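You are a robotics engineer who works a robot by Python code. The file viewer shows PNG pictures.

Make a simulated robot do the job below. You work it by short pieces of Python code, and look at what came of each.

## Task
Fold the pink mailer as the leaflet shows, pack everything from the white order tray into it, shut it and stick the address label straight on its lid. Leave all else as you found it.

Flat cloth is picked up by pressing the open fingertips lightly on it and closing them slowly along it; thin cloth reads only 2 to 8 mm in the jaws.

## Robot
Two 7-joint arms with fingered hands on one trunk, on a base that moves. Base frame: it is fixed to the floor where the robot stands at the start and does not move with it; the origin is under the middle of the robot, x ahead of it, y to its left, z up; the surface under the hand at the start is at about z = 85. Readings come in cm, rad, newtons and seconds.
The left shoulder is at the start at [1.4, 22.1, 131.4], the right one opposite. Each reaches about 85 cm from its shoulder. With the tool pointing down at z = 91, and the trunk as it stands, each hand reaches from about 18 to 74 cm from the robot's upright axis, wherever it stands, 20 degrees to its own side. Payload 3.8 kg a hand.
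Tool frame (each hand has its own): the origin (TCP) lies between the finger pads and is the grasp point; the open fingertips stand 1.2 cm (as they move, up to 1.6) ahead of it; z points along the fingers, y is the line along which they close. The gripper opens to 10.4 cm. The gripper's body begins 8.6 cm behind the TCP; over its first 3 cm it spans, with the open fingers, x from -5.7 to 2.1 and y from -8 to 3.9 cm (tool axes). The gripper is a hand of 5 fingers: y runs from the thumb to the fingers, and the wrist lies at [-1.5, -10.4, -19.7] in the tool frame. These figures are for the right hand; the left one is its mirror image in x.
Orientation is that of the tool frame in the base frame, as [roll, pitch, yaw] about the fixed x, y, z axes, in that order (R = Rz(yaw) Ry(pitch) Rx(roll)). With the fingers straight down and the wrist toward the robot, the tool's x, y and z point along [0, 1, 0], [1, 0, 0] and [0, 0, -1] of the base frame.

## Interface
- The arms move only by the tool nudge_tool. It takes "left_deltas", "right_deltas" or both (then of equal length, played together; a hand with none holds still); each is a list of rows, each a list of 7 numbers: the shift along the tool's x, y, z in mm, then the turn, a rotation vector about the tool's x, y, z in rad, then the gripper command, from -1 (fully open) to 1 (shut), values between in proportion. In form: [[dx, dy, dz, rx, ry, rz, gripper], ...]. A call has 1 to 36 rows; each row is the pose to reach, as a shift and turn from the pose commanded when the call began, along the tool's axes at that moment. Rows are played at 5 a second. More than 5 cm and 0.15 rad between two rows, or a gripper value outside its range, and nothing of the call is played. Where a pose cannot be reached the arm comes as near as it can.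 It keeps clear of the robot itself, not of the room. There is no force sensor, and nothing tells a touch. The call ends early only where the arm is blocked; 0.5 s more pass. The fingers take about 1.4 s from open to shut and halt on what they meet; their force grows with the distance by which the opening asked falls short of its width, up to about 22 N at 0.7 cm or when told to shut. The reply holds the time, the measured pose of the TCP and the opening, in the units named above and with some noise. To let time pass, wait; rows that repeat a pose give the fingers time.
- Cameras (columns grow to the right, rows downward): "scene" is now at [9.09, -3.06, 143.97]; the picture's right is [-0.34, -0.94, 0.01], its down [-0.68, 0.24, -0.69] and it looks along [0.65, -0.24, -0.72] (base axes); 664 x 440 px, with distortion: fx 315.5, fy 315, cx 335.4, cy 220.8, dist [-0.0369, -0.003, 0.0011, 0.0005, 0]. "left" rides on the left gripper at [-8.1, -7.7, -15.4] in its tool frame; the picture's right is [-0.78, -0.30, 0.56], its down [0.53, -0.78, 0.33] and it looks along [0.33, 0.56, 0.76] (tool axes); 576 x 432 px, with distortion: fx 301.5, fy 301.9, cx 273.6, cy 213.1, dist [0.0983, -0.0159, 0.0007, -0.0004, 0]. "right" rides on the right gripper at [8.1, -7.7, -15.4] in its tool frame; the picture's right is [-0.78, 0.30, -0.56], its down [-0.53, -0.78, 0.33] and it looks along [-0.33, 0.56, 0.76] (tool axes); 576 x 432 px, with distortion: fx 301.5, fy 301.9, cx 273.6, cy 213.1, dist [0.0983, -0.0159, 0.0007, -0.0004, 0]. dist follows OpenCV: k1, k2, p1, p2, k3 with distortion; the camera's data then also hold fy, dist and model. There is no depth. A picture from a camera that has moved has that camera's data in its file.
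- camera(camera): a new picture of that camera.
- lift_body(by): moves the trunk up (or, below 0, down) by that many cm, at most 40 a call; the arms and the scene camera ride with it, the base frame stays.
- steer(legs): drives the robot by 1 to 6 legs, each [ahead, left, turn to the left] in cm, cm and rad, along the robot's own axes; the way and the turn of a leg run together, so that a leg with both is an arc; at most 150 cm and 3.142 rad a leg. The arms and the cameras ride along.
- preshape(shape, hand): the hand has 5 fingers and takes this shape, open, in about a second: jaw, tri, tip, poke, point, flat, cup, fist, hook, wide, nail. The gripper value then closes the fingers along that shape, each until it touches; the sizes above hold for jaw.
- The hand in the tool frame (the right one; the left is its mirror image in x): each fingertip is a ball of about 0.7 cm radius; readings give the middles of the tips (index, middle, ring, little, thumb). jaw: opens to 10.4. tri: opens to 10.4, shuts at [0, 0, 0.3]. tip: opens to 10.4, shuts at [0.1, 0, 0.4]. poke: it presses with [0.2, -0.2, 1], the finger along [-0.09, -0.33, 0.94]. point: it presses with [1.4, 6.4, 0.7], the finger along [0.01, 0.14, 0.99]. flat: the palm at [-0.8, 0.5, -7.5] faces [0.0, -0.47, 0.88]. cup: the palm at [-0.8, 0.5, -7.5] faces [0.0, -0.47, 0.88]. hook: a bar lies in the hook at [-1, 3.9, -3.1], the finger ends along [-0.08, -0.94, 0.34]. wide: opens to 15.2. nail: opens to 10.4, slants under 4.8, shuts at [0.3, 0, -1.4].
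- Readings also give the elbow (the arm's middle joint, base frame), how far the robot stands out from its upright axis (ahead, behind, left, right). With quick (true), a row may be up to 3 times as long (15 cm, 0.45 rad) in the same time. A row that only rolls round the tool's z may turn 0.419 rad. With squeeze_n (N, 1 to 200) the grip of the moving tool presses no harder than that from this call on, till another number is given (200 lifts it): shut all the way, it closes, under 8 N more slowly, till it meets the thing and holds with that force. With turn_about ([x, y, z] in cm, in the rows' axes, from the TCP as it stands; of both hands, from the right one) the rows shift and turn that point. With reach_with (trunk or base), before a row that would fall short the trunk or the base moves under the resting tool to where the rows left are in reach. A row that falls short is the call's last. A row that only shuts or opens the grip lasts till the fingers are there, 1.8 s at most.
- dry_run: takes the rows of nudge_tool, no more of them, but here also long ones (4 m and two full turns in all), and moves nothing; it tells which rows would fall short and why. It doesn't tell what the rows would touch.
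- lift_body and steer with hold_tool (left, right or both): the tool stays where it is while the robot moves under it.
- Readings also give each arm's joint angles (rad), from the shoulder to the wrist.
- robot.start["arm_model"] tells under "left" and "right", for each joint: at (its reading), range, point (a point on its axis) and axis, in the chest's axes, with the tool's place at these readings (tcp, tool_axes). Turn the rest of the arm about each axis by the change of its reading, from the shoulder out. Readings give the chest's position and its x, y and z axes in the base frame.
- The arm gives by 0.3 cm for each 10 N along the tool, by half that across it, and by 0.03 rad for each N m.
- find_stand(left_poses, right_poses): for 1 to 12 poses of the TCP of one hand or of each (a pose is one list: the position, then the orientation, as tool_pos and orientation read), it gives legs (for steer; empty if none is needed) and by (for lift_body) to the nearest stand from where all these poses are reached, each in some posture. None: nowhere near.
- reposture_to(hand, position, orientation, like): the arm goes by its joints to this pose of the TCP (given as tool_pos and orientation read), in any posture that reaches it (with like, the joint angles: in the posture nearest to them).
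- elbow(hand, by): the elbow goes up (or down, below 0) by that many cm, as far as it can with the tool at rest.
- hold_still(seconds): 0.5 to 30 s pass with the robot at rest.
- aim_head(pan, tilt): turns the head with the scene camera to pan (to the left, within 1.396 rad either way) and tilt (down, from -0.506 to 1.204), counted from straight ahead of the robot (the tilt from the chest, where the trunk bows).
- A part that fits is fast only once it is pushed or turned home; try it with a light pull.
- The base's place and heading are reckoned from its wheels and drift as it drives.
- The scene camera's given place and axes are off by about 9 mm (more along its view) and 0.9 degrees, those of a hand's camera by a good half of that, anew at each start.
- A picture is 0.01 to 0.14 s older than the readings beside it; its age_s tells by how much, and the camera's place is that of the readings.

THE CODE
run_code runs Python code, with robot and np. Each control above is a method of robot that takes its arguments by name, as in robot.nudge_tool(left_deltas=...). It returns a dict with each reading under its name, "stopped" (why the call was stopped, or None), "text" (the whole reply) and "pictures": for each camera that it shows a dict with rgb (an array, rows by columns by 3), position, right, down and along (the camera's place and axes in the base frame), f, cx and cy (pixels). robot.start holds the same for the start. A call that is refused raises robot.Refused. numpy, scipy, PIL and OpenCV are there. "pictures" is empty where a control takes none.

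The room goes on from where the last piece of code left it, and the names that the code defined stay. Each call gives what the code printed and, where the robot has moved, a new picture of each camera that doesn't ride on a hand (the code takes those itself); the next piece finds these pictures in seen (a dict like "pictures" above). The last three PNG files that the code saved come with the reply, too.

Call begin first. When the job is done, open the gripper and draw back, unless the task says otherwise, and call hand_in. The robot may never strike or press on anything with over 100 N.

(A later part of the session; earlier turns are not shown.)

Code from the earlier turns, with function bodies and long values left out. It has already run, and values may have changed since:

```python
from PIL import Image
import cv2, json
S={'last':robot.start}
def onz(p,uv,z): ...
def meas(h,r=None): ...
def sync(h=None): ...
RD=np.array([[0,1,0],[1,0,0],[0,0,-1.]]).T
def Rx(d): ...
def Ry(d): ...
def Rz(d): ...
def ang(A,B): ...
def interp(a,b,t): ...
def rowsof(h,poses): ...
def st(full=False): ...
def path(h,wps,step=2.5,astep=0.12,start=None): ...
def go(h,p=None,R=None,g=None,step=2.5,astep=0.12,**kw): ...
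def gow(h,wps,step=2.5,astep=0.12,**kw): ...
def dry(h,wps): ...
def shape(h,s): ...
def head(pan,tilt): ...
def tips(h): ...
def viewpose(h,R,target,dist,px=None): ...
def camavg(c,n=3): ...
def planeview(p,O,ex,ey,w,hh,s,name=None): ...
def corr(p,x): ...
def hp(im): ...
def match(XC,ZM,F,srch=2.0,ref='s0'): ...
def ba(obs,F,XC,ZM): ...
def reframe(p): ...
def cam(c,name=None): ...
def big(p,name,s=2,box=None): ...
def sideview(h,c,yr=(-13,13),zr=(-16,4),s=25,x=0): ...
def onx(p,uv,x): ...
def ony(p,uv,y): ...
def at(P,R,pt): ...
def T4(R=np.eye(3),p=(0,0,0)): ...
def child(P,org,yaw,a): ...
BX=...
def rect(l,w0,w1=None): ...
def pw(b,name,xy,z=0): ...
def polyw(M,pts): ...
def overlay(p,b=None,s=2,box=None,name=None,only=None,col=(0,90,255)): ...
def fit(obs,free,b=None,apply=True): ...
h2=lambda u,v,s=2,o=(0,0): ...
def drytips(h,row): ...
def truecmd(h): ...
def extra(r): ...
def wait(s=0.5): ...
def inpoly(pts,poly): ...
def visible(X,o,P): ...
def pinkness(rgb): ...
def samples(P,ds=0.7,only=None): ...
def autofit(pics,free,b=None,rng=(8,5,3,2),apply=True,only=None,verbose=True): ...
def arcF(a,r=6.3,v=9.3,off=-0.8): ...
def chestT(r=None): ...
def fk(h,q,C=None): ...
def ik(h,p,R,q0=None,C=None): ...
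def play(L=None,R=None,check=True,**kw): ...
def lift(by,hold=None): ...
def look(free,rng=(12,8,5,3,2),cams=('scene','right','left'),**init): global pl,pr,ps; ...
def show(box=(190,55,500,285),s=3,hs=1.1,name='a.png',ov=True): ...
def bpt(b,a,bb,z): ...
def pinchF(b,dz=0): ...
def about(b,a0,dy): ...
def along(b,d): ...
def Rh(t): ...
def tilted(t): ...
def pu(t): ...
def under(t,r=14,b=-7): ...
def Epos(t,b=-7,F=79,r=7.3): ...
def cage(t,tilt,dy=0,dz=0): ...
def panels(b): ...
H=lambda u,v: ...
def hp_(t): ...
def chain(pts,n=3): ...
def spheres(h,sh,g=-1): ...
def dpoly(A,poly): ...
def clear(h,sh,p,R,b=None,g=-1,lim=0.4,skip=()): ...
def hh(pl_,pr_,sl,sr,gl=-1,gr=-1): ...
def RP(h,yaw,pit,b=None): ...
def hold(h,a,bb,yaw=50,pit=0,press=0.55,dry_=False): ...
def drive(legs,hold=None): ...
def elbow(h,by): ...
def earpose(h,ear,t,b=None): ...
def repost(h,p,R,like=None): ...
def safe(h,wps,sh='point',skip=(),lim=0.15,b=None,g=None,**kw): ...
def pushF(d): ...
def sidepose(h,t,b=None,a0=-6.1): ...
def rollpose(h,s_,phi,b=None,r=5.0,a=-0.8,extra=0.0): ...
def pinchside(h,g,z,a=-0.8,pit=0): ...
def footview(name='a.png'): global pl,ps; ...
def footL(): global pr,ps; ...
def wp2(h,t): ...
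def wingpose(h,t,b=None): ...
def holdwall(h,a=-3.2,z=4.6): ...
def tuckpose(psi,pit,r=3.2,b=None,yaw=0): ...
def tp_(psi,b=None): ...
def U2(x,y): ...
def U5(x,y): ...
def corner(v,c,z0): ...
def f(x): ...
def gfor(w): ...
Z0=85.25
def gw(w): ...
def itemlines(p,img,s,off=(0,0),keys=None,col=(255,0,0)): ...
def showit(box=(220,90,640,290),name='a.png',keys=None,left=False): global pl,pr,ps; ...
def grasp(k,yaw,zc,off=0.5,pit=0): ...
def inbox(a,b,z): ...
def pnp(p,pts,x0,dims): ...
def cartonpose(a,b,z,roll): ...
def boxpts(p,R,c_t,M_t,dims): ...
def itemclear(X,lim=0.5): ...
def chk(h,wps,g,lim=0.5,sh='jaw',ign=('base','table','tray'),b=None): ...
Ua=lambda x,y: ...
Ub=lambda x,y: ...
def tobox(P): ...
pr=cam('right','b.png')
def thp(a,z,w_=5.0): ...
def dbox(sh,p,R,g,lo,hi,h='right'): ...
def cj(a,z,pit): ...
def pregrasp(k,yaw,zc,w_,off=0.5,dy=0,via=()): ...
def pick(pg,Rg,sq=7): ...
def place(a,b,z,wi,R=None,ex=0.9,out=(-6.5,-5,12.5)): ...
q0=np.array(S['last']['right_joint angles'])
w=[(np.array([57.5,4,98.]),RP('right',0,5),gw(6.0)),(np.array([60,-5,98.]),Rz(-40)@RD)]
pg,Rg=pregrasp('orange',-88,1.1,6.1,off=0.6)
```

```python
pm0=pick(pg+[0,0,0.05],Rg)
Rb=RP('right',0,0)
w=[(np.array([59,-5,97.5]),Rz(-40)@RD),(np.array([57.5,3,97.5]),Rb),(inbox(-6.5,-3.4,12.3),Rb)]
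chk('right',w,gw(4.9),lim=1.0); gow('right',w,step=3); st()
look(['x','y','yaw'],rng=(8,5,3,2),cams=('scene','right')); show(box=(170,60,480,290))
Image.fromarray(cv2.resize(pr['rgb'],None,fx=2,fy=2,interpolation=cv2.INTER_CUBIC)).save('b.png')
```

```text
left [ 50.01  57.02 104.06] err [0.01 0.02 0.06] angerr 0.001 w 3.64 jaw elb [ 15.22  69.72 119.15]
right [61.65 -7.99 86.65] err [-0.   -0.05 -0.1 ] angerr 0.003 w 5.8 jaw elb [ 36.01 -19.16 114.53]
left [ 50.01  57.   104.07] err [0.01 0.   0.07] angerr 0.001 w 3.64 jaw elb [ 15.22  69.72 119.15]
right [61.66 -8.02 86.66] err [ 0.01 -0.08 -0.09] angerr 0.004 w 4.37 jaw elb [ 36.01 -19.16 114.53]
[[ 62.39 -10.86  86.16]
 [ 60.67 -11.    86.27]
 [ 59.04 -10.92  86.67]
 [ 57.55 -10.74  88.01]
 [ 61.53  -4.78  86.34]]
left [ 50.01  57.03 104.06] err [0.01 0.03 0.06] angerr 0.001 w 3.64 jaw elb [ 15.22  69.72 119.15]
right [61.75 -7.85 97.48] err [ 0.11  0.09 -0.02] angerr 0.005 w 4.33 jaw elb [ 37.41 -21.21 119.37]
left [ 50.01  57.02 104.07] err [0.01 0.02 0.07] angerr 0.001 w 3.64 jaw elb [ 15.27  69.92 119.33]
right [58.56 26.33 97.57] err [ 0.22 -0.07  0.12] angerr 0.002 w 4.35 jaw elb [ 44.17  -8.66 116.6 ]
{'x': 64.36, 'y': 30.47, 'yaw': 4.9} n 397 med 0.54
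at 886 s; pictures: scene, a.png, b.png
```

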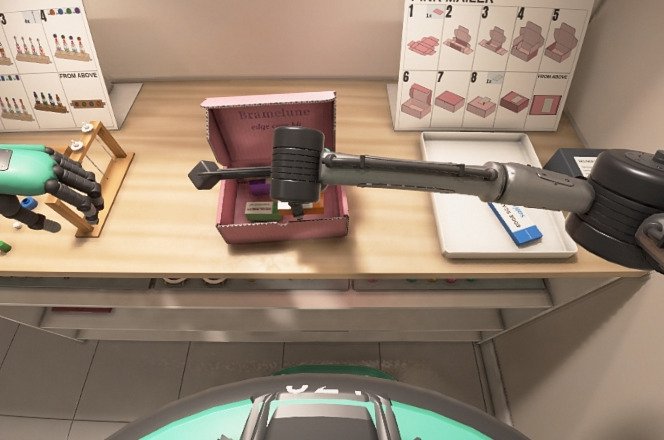

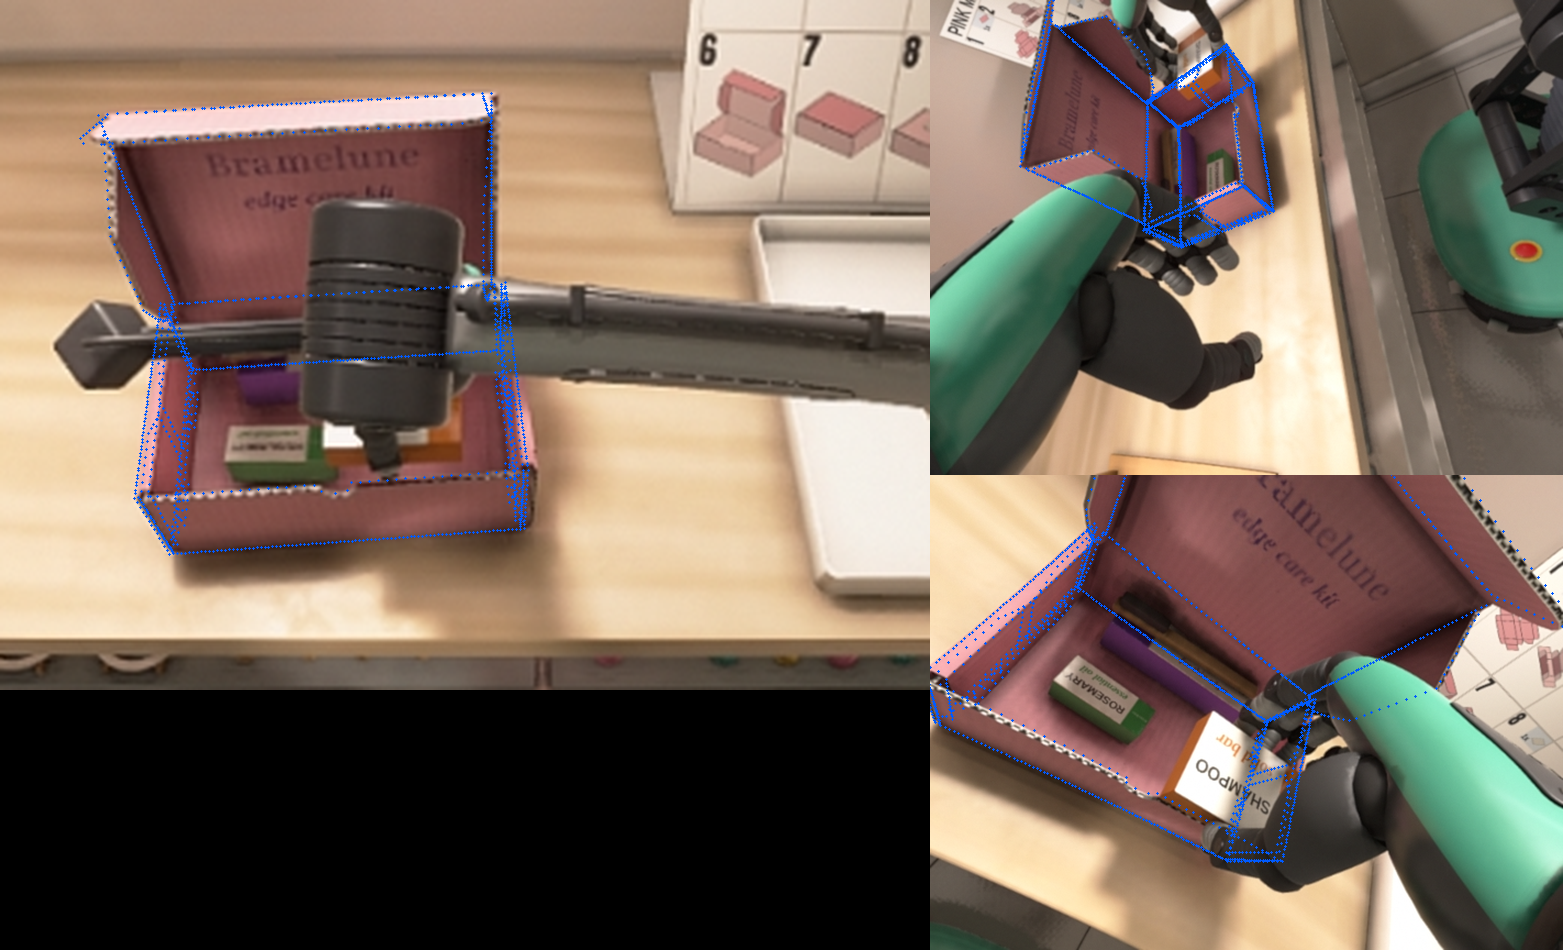

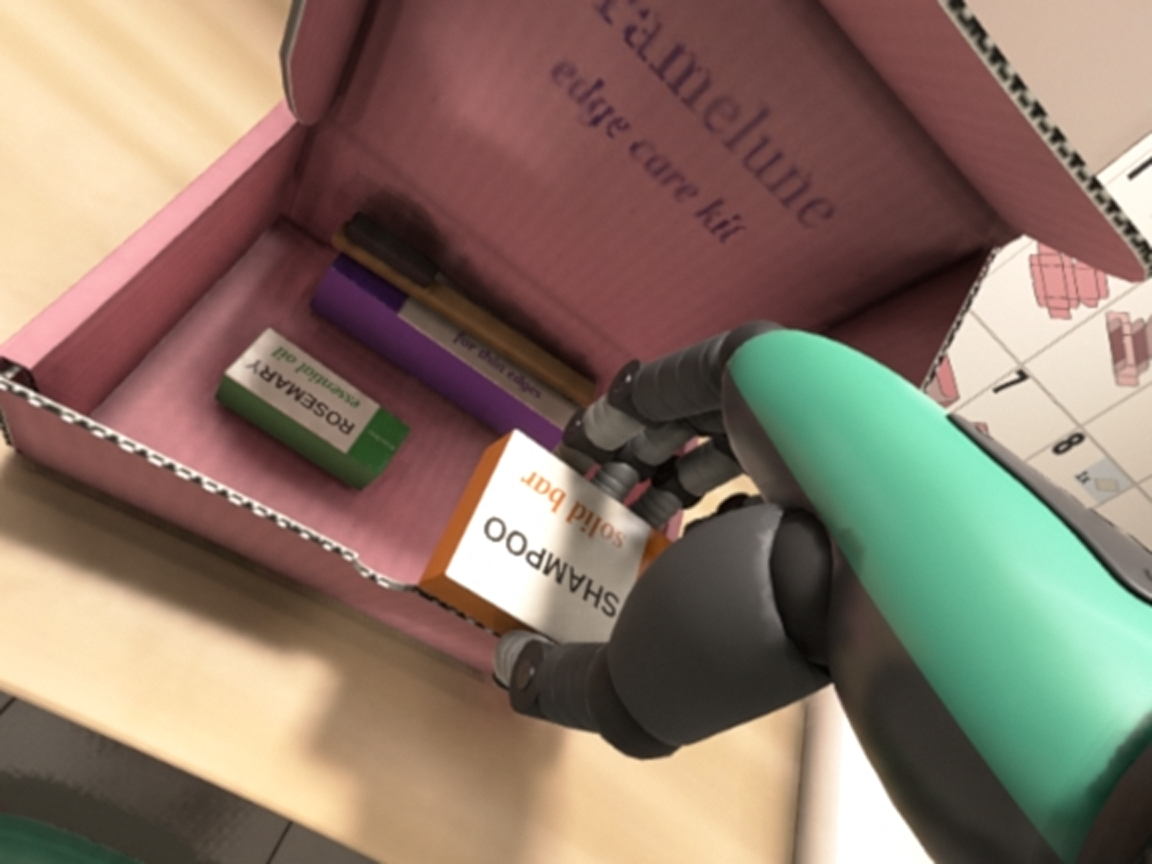

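```python
print('green',np.array([tobox(onz(pr,U2(*q),87.9)[0]) for q in [(272,328),(224,373),(381,472),(410,430)]]).round(2))
print('purple',np.array([tobox(onz(pr,U2(*q),88.8)[0]) for q in [(334,268),(556,425)]]).round(2))
pm,Rm=meas('right'); zt=pm[2]-(86.66-Z0-1.9)*-1 if False else pm[2]+(Z0+1.9-86.66)
print('orange in tool',np.array([(onz(pr,U2(*q),zt)[0]-pm)@Rm for q in [(514,430),(444,574),(668,540)]]).round(2))
place(-1.5,-3.5,1.65,4.8,R=RP('right',3,0),ex=0.7)
```

```text
green [[ 0.3   7.69  2.75]
 [-2.54  7.99  2.75]
 [-2.88  0.88  2.75]
 [-0.39  0.66  2.75]]
purple [[ 4.07  7.17  3.65]
 [ 3.93 -5.74  3.65]]
orange in tool [[ 3.3   2.1  -0.49]
 [ 3.55 -2.78 -0.5 ]
 [-3.31  1.85 -0.48]]
purple ('fingers', (0.32, 3.7))
left [ 50.    57.02 104.06] err [0.   0.02 0.06] angerr 0.001 w 3.64 jaw elb [ 15.27  69.92 119.33]
right [63.01 26.86 86.88] err [-0.15  0.01  0.08] angerr 0.005 w 4.35 jaw elb [ 43.    -6.43 113.82]
left [ 50.    57.02 104.06] err [0.   0.02 0.06] angerr 0.001 w 3.64 jaw elb [ 15.27  69.92 119.33]
right [63.03 26.85 86.92] err [-0.13 -0.    0.12] angerr 0.005 w 5.5 jaw elb [ 43.    -6.43 113.82]
{'x': 64.77, 'y': 30.38, 'yaw': 5.8} n 385 med 0.31
at 893 s; pictures: scene, b.png, a.png
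```

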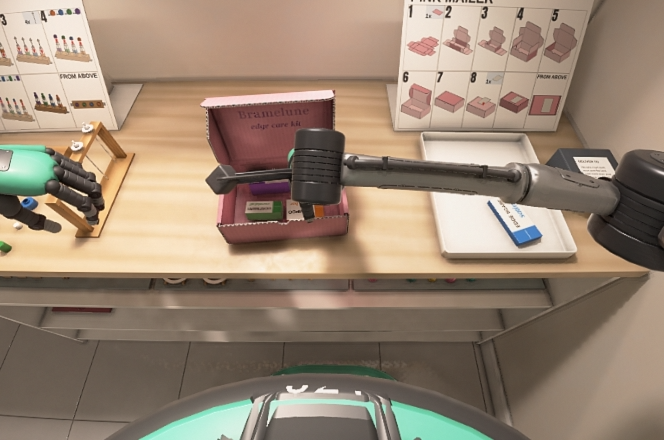

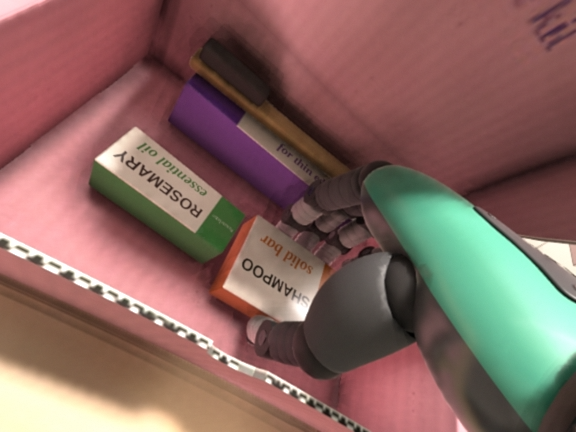

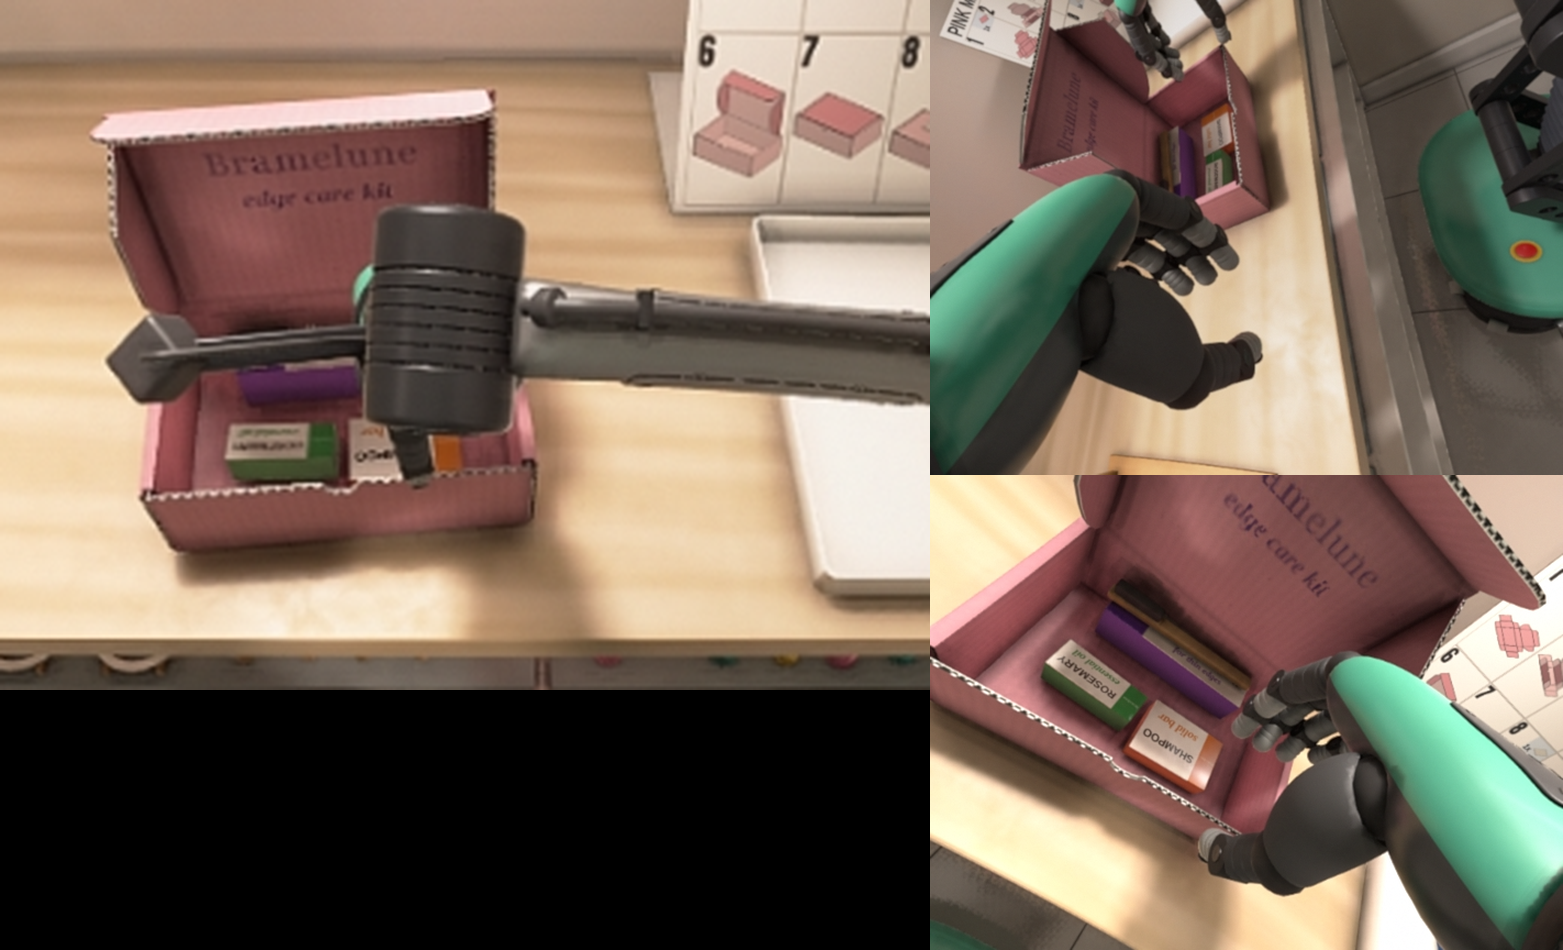

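```python
w=[(np.array([57.5,4,98.]),RP('right',0,5),gw(6.8)),(np.array([60,-9,98.]),Rz(-40)@RD)]
chk('right',w,gw(6.8),lim=1); gow('right',w,step=3); st(True)
assert S['last']['stands out'][3]<59
pg,Rg=pregrasp('blue',-69,0.78,6.9,off=0.5)
```

```text
left [ 50.03  57.   104.06] err [0.03 0.   0.06] angerr 0.001 w 3.64 jaw elb [ 15.27  69.92 119.33]
   q [-0.585, 1.089, 0.658, 2.042, 1.777, -1.415, -1.051] z [-0. -0. -1.] y [ 0.34 -0.94 -0.  ]
right [60.   -9.13 97.81] err [ 0.   -0.13 -0.19] angerr 0.004 w 6.76 jaw elb [ 29.78 -27.81 124.34]
   q [1.045, 1.232, -1.393, 2.166, 0.586, -1.466, 1.728] z [-0.  0. -1.] y [ 0.77 -0.64 -0.  ]
chest [ 15.42  21.08 130.39] [0.9279, -0.3723, -0.0194] base [17.75 20.99  0.  ] -0.012199999999999989 [-37.4, 8.3] [48.0, 35.6, 55.5, 55.6] t 896.3
left [ 50.02  57.01 104.07] err [0.02 0.01 0.07] angerr 0.001 w 3.64 jaw elb [ 15.27  69.92 119.33]
   q [-0.585, 1.089, 0.66, 2.042, 1.777, -1.415, -1.049] z [-0. -0. -1.] y [ 0.34 -0.94 -0.  ]
right [ 62.14 -16.99  89.08] err [ 0.03  0.15 -0.1 ] angerr 0.005 w 6.86 jaw elb [ 31.92 -25.91 121.12]
   q [0.948, 1.087, -1.417, 1.763, 0.588, -1.489, 2.047] z [-0.  0. -1.] y [ 0.36 -0.93 -0.  ]
chest [ 15.41  21.08 130.37] [0.9279, -0.3723, -0.0194] base [17.75 20.99  0.  ] -0.012199999999999989 [-37.4, 8.3] [48.4, 35.6, 55.5, 53.5] t 898.9
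[[ 64.08 -20.59  88.66]
 [ 62.62 -21.14  88.64]
 [ 61.   -21.88  89.11]
 [ 59.73 -22.29  90.19]
 [ 60.77 -13.18  88.81]]
at 899 s; pictures: scene, a.png
```

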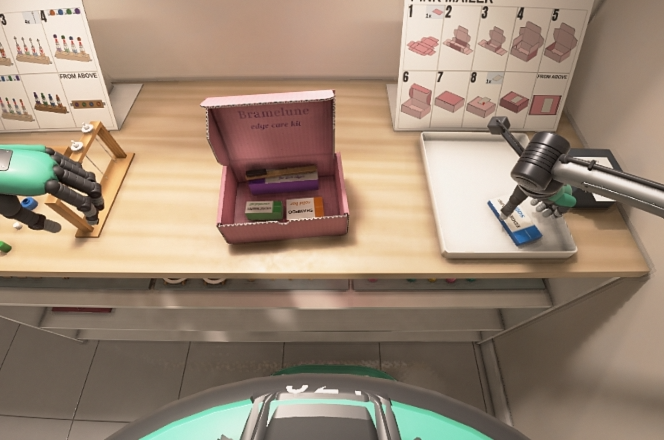

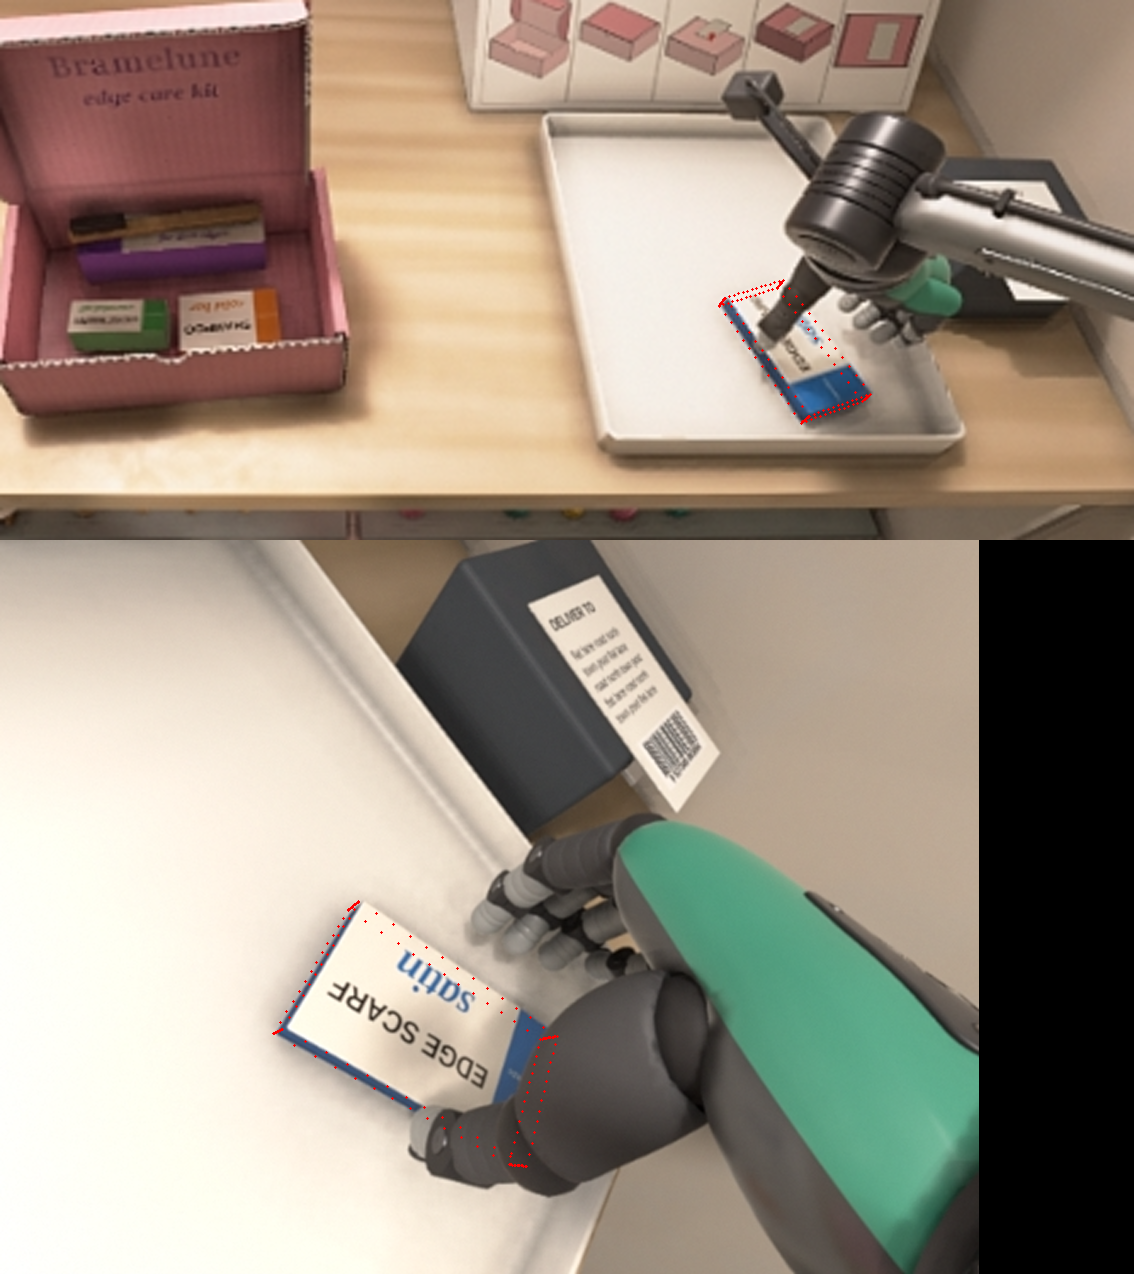

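```python
LB1=camavg('right',3)
go('right',pg+[0,0,0.05],step=0.8); st(); print(tips('right'))
go('right',g=1,squeeze_n=6); wait(0.5); st(); print(tips('right')); pm0=meas('right')[0]
go('right',pg+[0,0,2.5],step=0.7); st()
showit(keys=['blue'])
```

```text
left [ 49.98  57.06 104.06] err [-0.02  0.06  0.06] angerr 0.002 w 3.64 jaw elb [ 15.27  69.92 119.33]
right [ 62.02 -17.18  86.56] err [-0.09 -0.03  0.13] angerr 0.003 w 6.84 jaw elb [ 32.46 -25.25 119.96]
[[ 63.95 -20.78  86.15]
 [ 62.49 -21.33  86.13]
 [ 60.87 -22.06  86.6 ]
 [ 59.6  -22.47  87.68]
 [ 60.66 -13.36  86.28]]
left [ 49.99  57.02 104.07] err [-0.01  0.02  0.07] angerr 0.001 w 3.64 jaw elb [ 15.27  69.92 119.33]
right [ 62.08 -17.24  86.52] err [-0.02 -0.09  0.09] angerr 0.006 w 5.47 jaw elb [ 32.28 -25.05 119.97]
[[ 63.76 -20.06  86.12]
 [ 62.16 -20.51  86.14]
 [ 60.51 -21.11  86.47]
 [ 59.61 -22.74  87.85]
 [ 60.76 -13.72  86.15]]
left [ 50.01  57.02 104.07] err [0.01 0.02 0.07] angerr 0.001 w 3.64 jaw elb [ 15.27  69.92 119.33]
right [ 62.12 -17.19  88.87] err [ 0.01 -0.05 -0.01] angerr 0.004 w 5.03 jaw elb [ 32.13 -25.82 120.58]
at 902 s; pictures: scene, a.png
```

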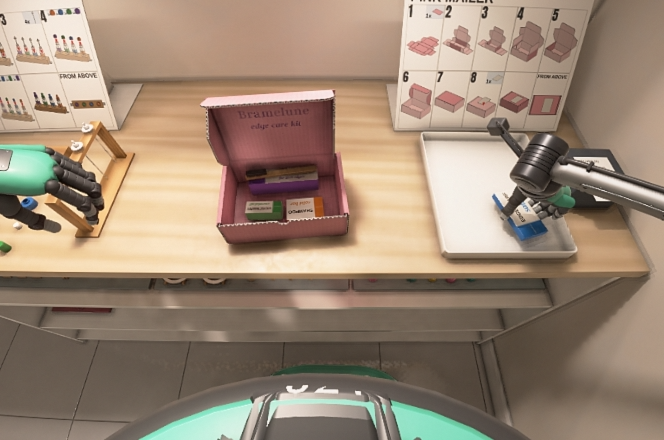

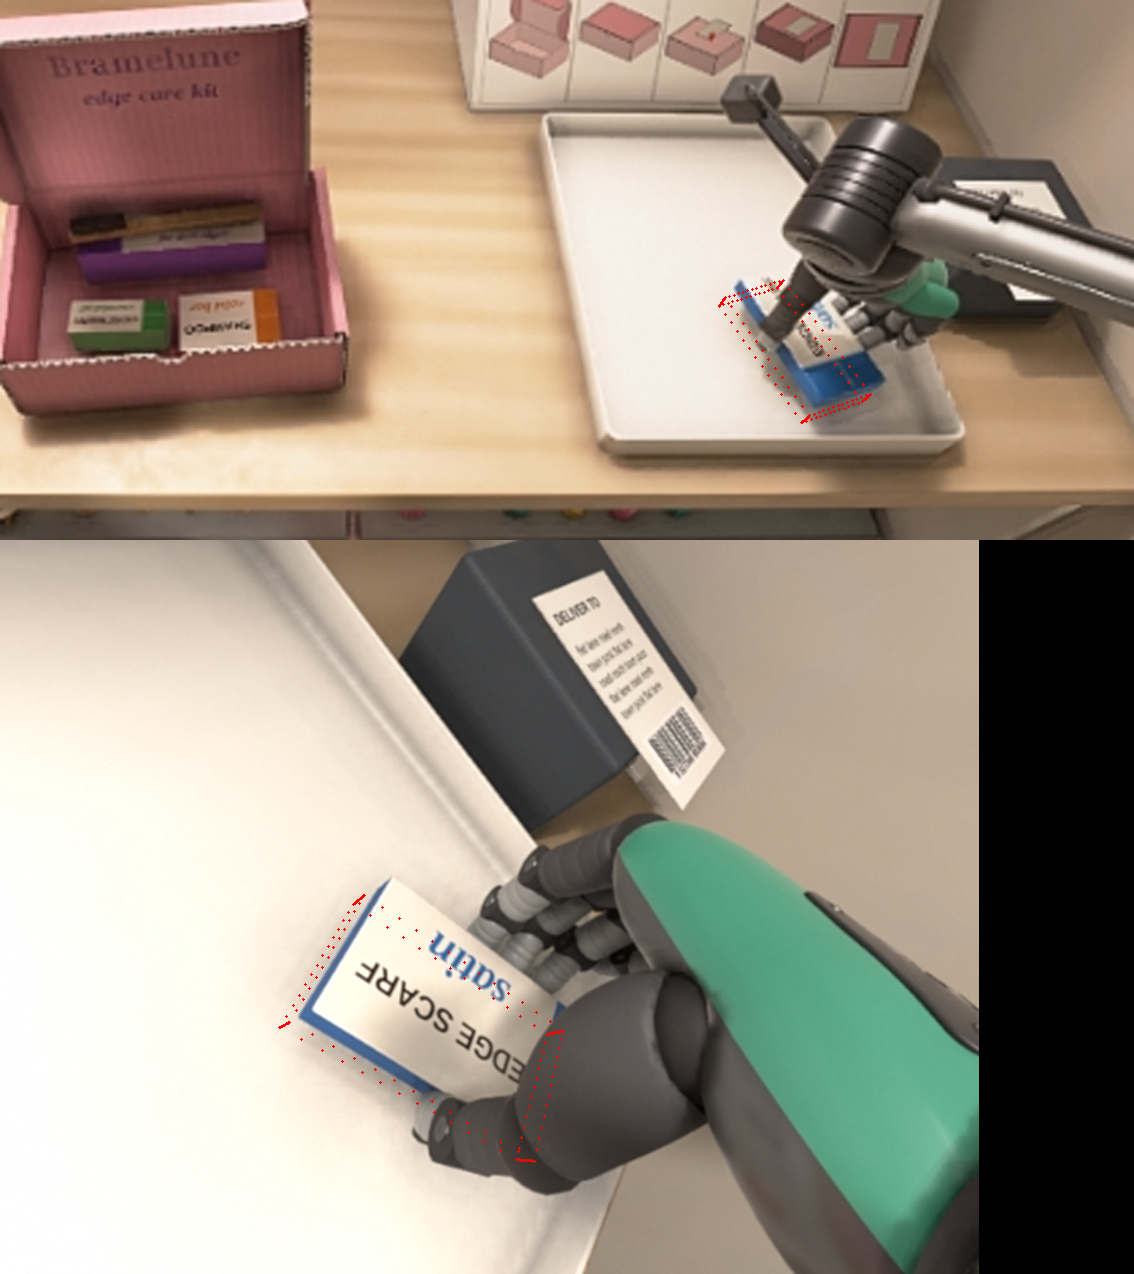

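```python
go('right',np.r_[pg[:2],97.5],step=1.5); st()
Rb=RP('right',0,0)
w=[(np.array([59,-8,97.5]),Rz(-35)@RD),(np.array([57.5,3,97.5]),Rb),(inbox(-6.5,-1.4,12.3),Rb)]
chk('right',w,gw(5.6),lim=1.0); gow('right',w,step=2.2,astep=0.1); st()
look(['x','y','yaw'],rng=(8,5,3,2),cams=('scene','right')); show(box=(170,60,480,290))
Image.fromarray(cv2.resize(pr['rgb'],None,fx=2,fy=2,interpolation=cv2.INTER_CUBIC)).save('b.png')
```

```text
left [ 50.    57.01 104.07] err [0.   0.01 0.07] angerr 0.001 w 3.64 jaw elb [ 15.17  69.88 119.06]
right [ 62.13 -17.12  97.48] err [ 0.03  0.02 -0.02] angerr 0.003 w 5.02 jaw elb [ 31.13 -27.3  123.99]
left [ 50.01  57.02 104.06] err [0.01 0.02 0.06] angerr 0.001 w 3.64 jaw elb [ 15.17  69.88 119.06]
right [58.33 28.37 97.31] err [-0.11  0.04 -0.14] angerr 0.001 w 5.02 jaw elb [ 44.4   -6.91 116.51]
{'x': 64.8, 'y': 30.34, 'yaw': 5.9} n 380 med 0.36
at 910 s; pictures: scene, a.png, b.png
```

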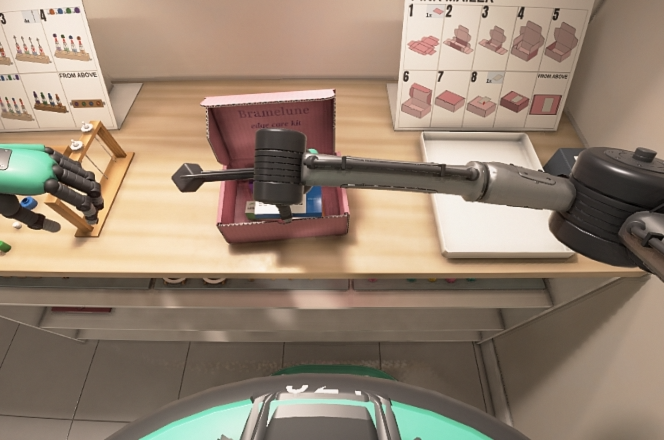

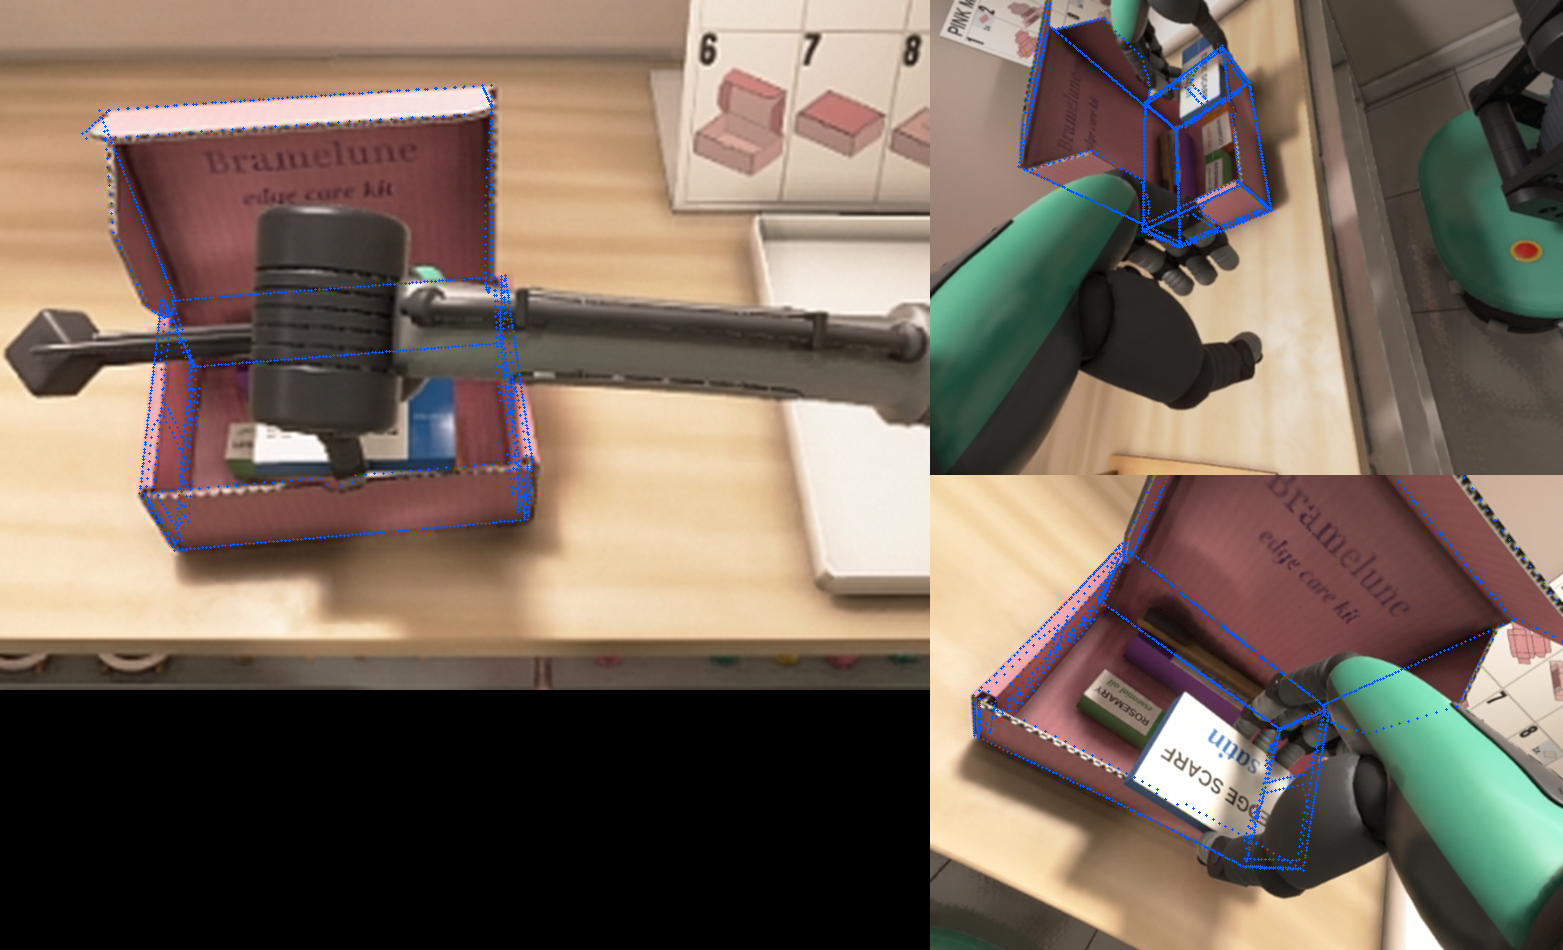

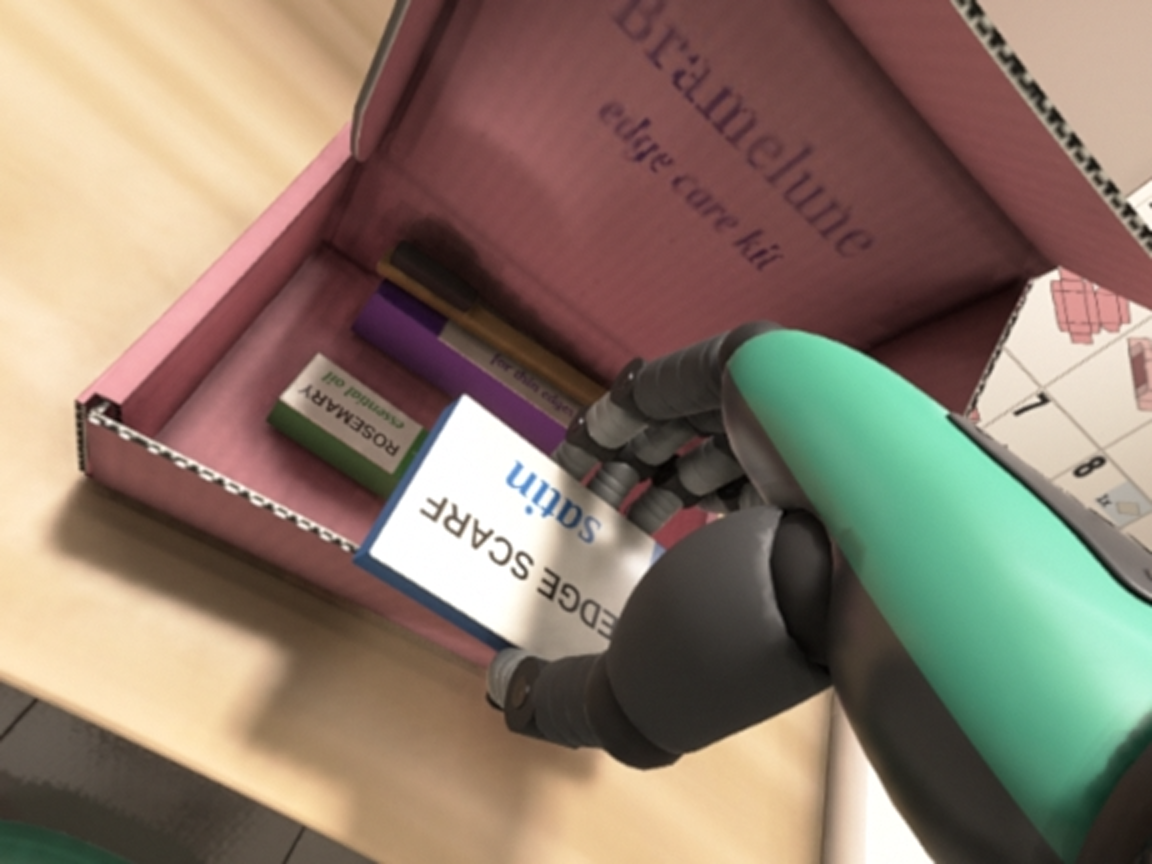

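```python
Rq=Rz(BX['yaw']+4.5)@Rx(4)@RD
place(-1.3,-1.2,3.9,5.5,R=Rq,ex=0.7,out=(-7,-9,12.5))
w=[(np.array([57,4,98.]),RP('right',0,5))]; chk('right',w,gw(6.2),lim=1); gow('right',w,step=3)
ps=camavg('scene',4); pl=cam('left')
Image.fromarray(cv2.resize(ps['rgb'][80:260,180:400],None,fx=5,fy=5,interpolation=cv2.INTER_CUBIC)).save('c.png')
```

```text
purple ('fingers', (0.4, 4.1))
left [ 50.    57.02 104.07] err [0.   0.02 0.07] angerr 0.001 w 3.64 jaw elb [ 15.25  70.04 119.31]
right [63.73 28.97 89.02] err [ 0.09 -0.04 -0.03] angerr 0.004 w 5.02 jaw elb [ 43.31  -6.31 114.47]
left [ 49.99  57.02 104.07] err [-0.01  0.02  0.07] angerr 0.001 w 3.64 jaw elb [ 15.25  70.04 119.31]
right [63.67 28.96 89.  ] err [ 0.04 -0.05 -0.05] angerr 0.004 w 6.16 jaw elb [ 43.12  -6.45 114.42]
{'x': 64.75, 'y': 30.37, 'yaw': 5.8} n 407 med 0.29
at 919 s; pictures: scene, b.png, a.png, c.png
```

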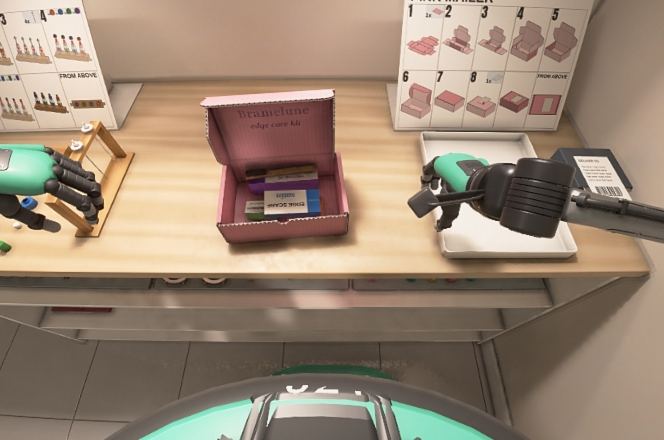

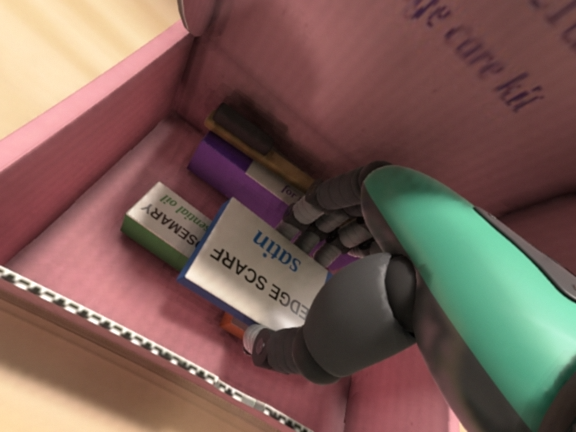

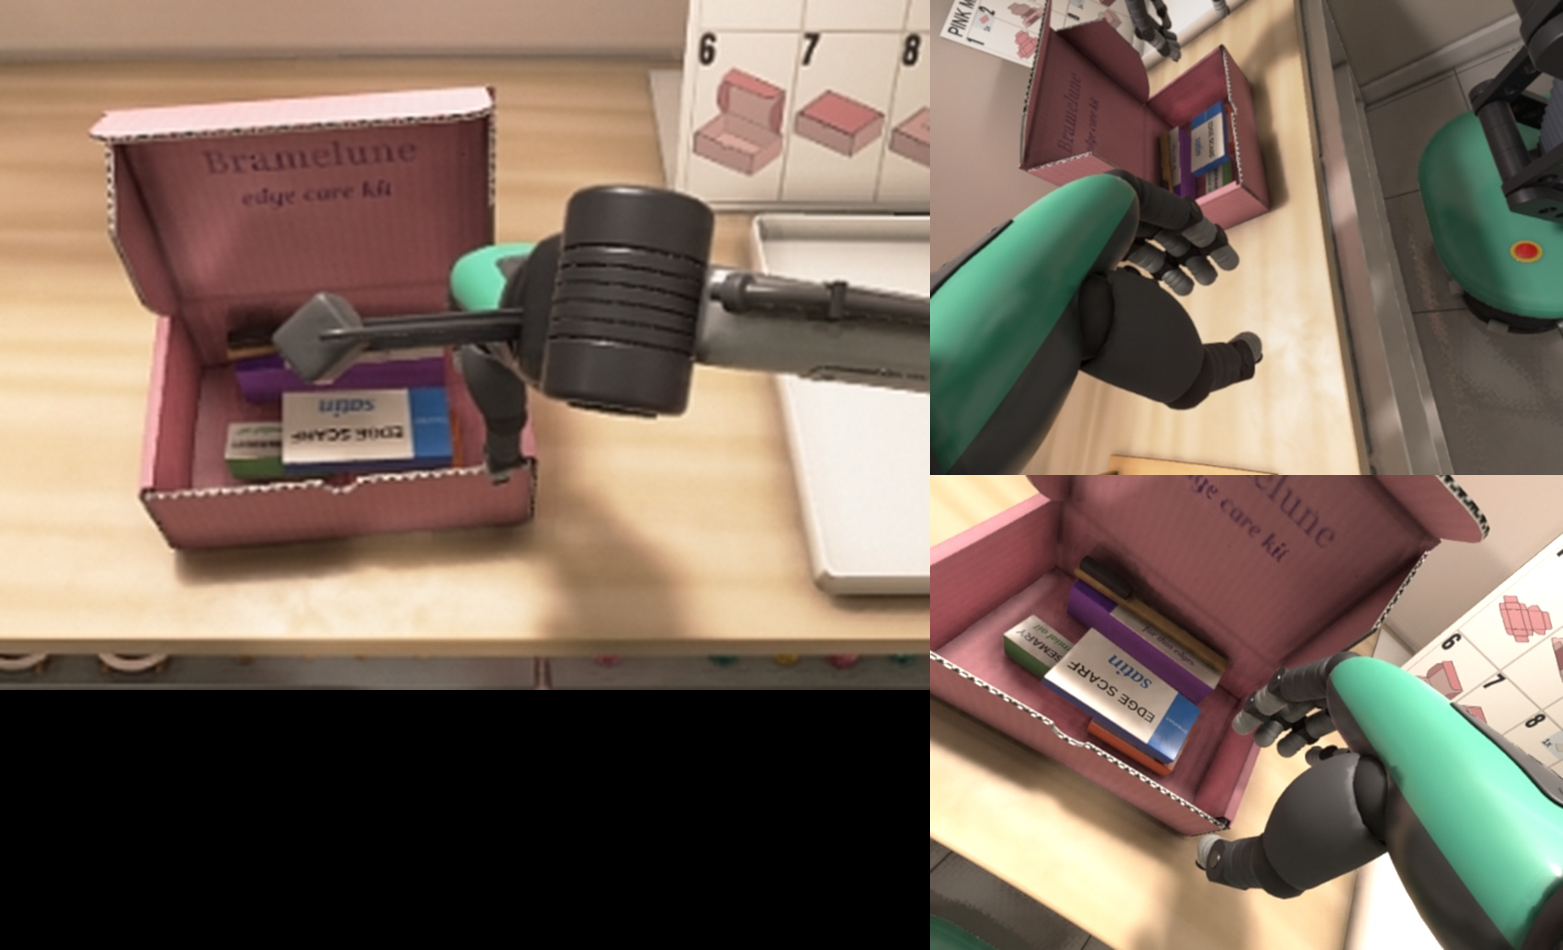

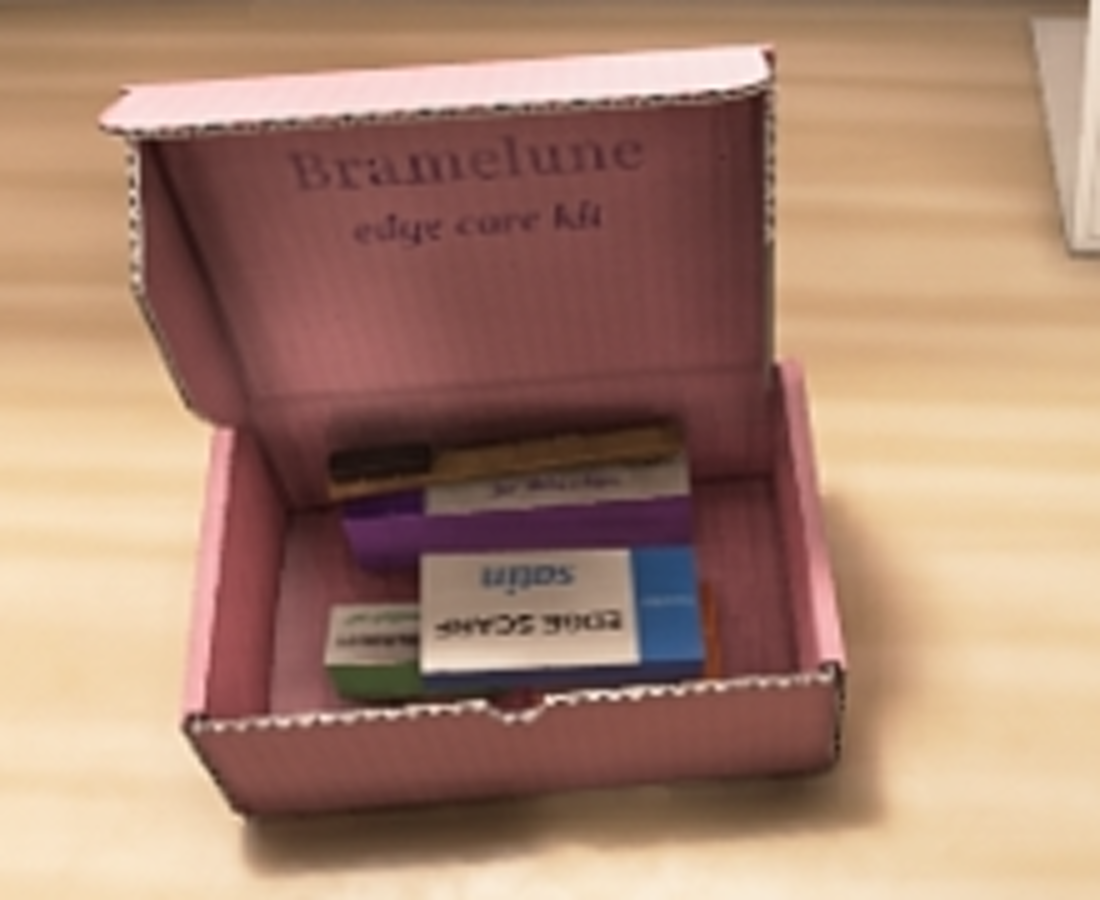

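```python
R=Ry(12)@RD; p=np.array([63,-17,103.])
w=[(np.array([59,-6,101.]),RD),(p,R)]; chk('right',w,gw(6.2),lim=1.5); gow('right',w,step=3,astep=0.1); st(True)
LB2=camavg('right',3); Image.fromarray(cv2.resize(LB2['rgb'],None,fx=1.5,fy=1.5,interpolation=cv2.INTER_CUBIC)).save('a.png')
LBs=camavg('scene',4)
play(L=path('left',[(np.array([50,50,104.]),None,None)],3),R=path('right',[(np.array([57,-3,102.]),RD,None)],3))
drive([[0,9,0]]); st(True)
```

```text
left [ 49.89  57.   104.09] err [-0.11  0.    0.09] angerr 0.002 w 3.64 jaw elb [ 15.32  70.1  118.69]
   q [-0.583, 1.089, 0.667, 2.046, 1.78, -1.422, -1.045] z [-0. -0. -1.] y [ 0.34 -0.94 -0.  ]
right [ 62.96 -16.97 102.94] err [-0.04  0.03 -0.06] angerr 0.005 w 6.13 jaw elb [ 25.95 -29.59 128.53]
   q [1.271, 1.415, -1.381, 1.862, 1.286, -1.07, 0.492] z [-0.21  0.   -0.98] y [ 0.98  0.   -0.21]
chest [ 15.52  21.12 130.01] [0.9279, -0.3723, -0.0212] base [17.75 20.99  0.  ] -0.012199999999999989 [-37.4, 8.3] [53.0, 35.6, 55.5, 57.0] t 921.1
[] None
left [ 50.44  58.69 104.  ] err [ 0.13  0.01 -0.02] angerr 0.001 w 3.64 jaw elb [ 17.21  79.24 120.29]
   q [-0.543, 1.173, 0.522, 2.194, 1.731, -1.26, -0.855] z [-0. -0. -1.] y [ 0.34 -0.94 -0.  ]
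right [ 57.15   5.59 102.  ] err [ 0.01 -0.   -0.08] angerr 0.001 w 6.13 jaw elb [ 26.19 -20.73 127.35]
   q [1.141, 1.407, -1.412, 2.372, 0.726, -1.1, 1.152] z [-0. -0. -1.] y [ 1. -0. -0.]
chest [ 15.6   29.99 130.25] [0.9272, -0.3741, -0.0198] base [18.   30.03  0.  ] -0.017199999999999993 [-37.3, 8.3] [46.4, 35.6, 57.0, 57.1] t 924.9
at 925 s; pictures: scene, a.png
```

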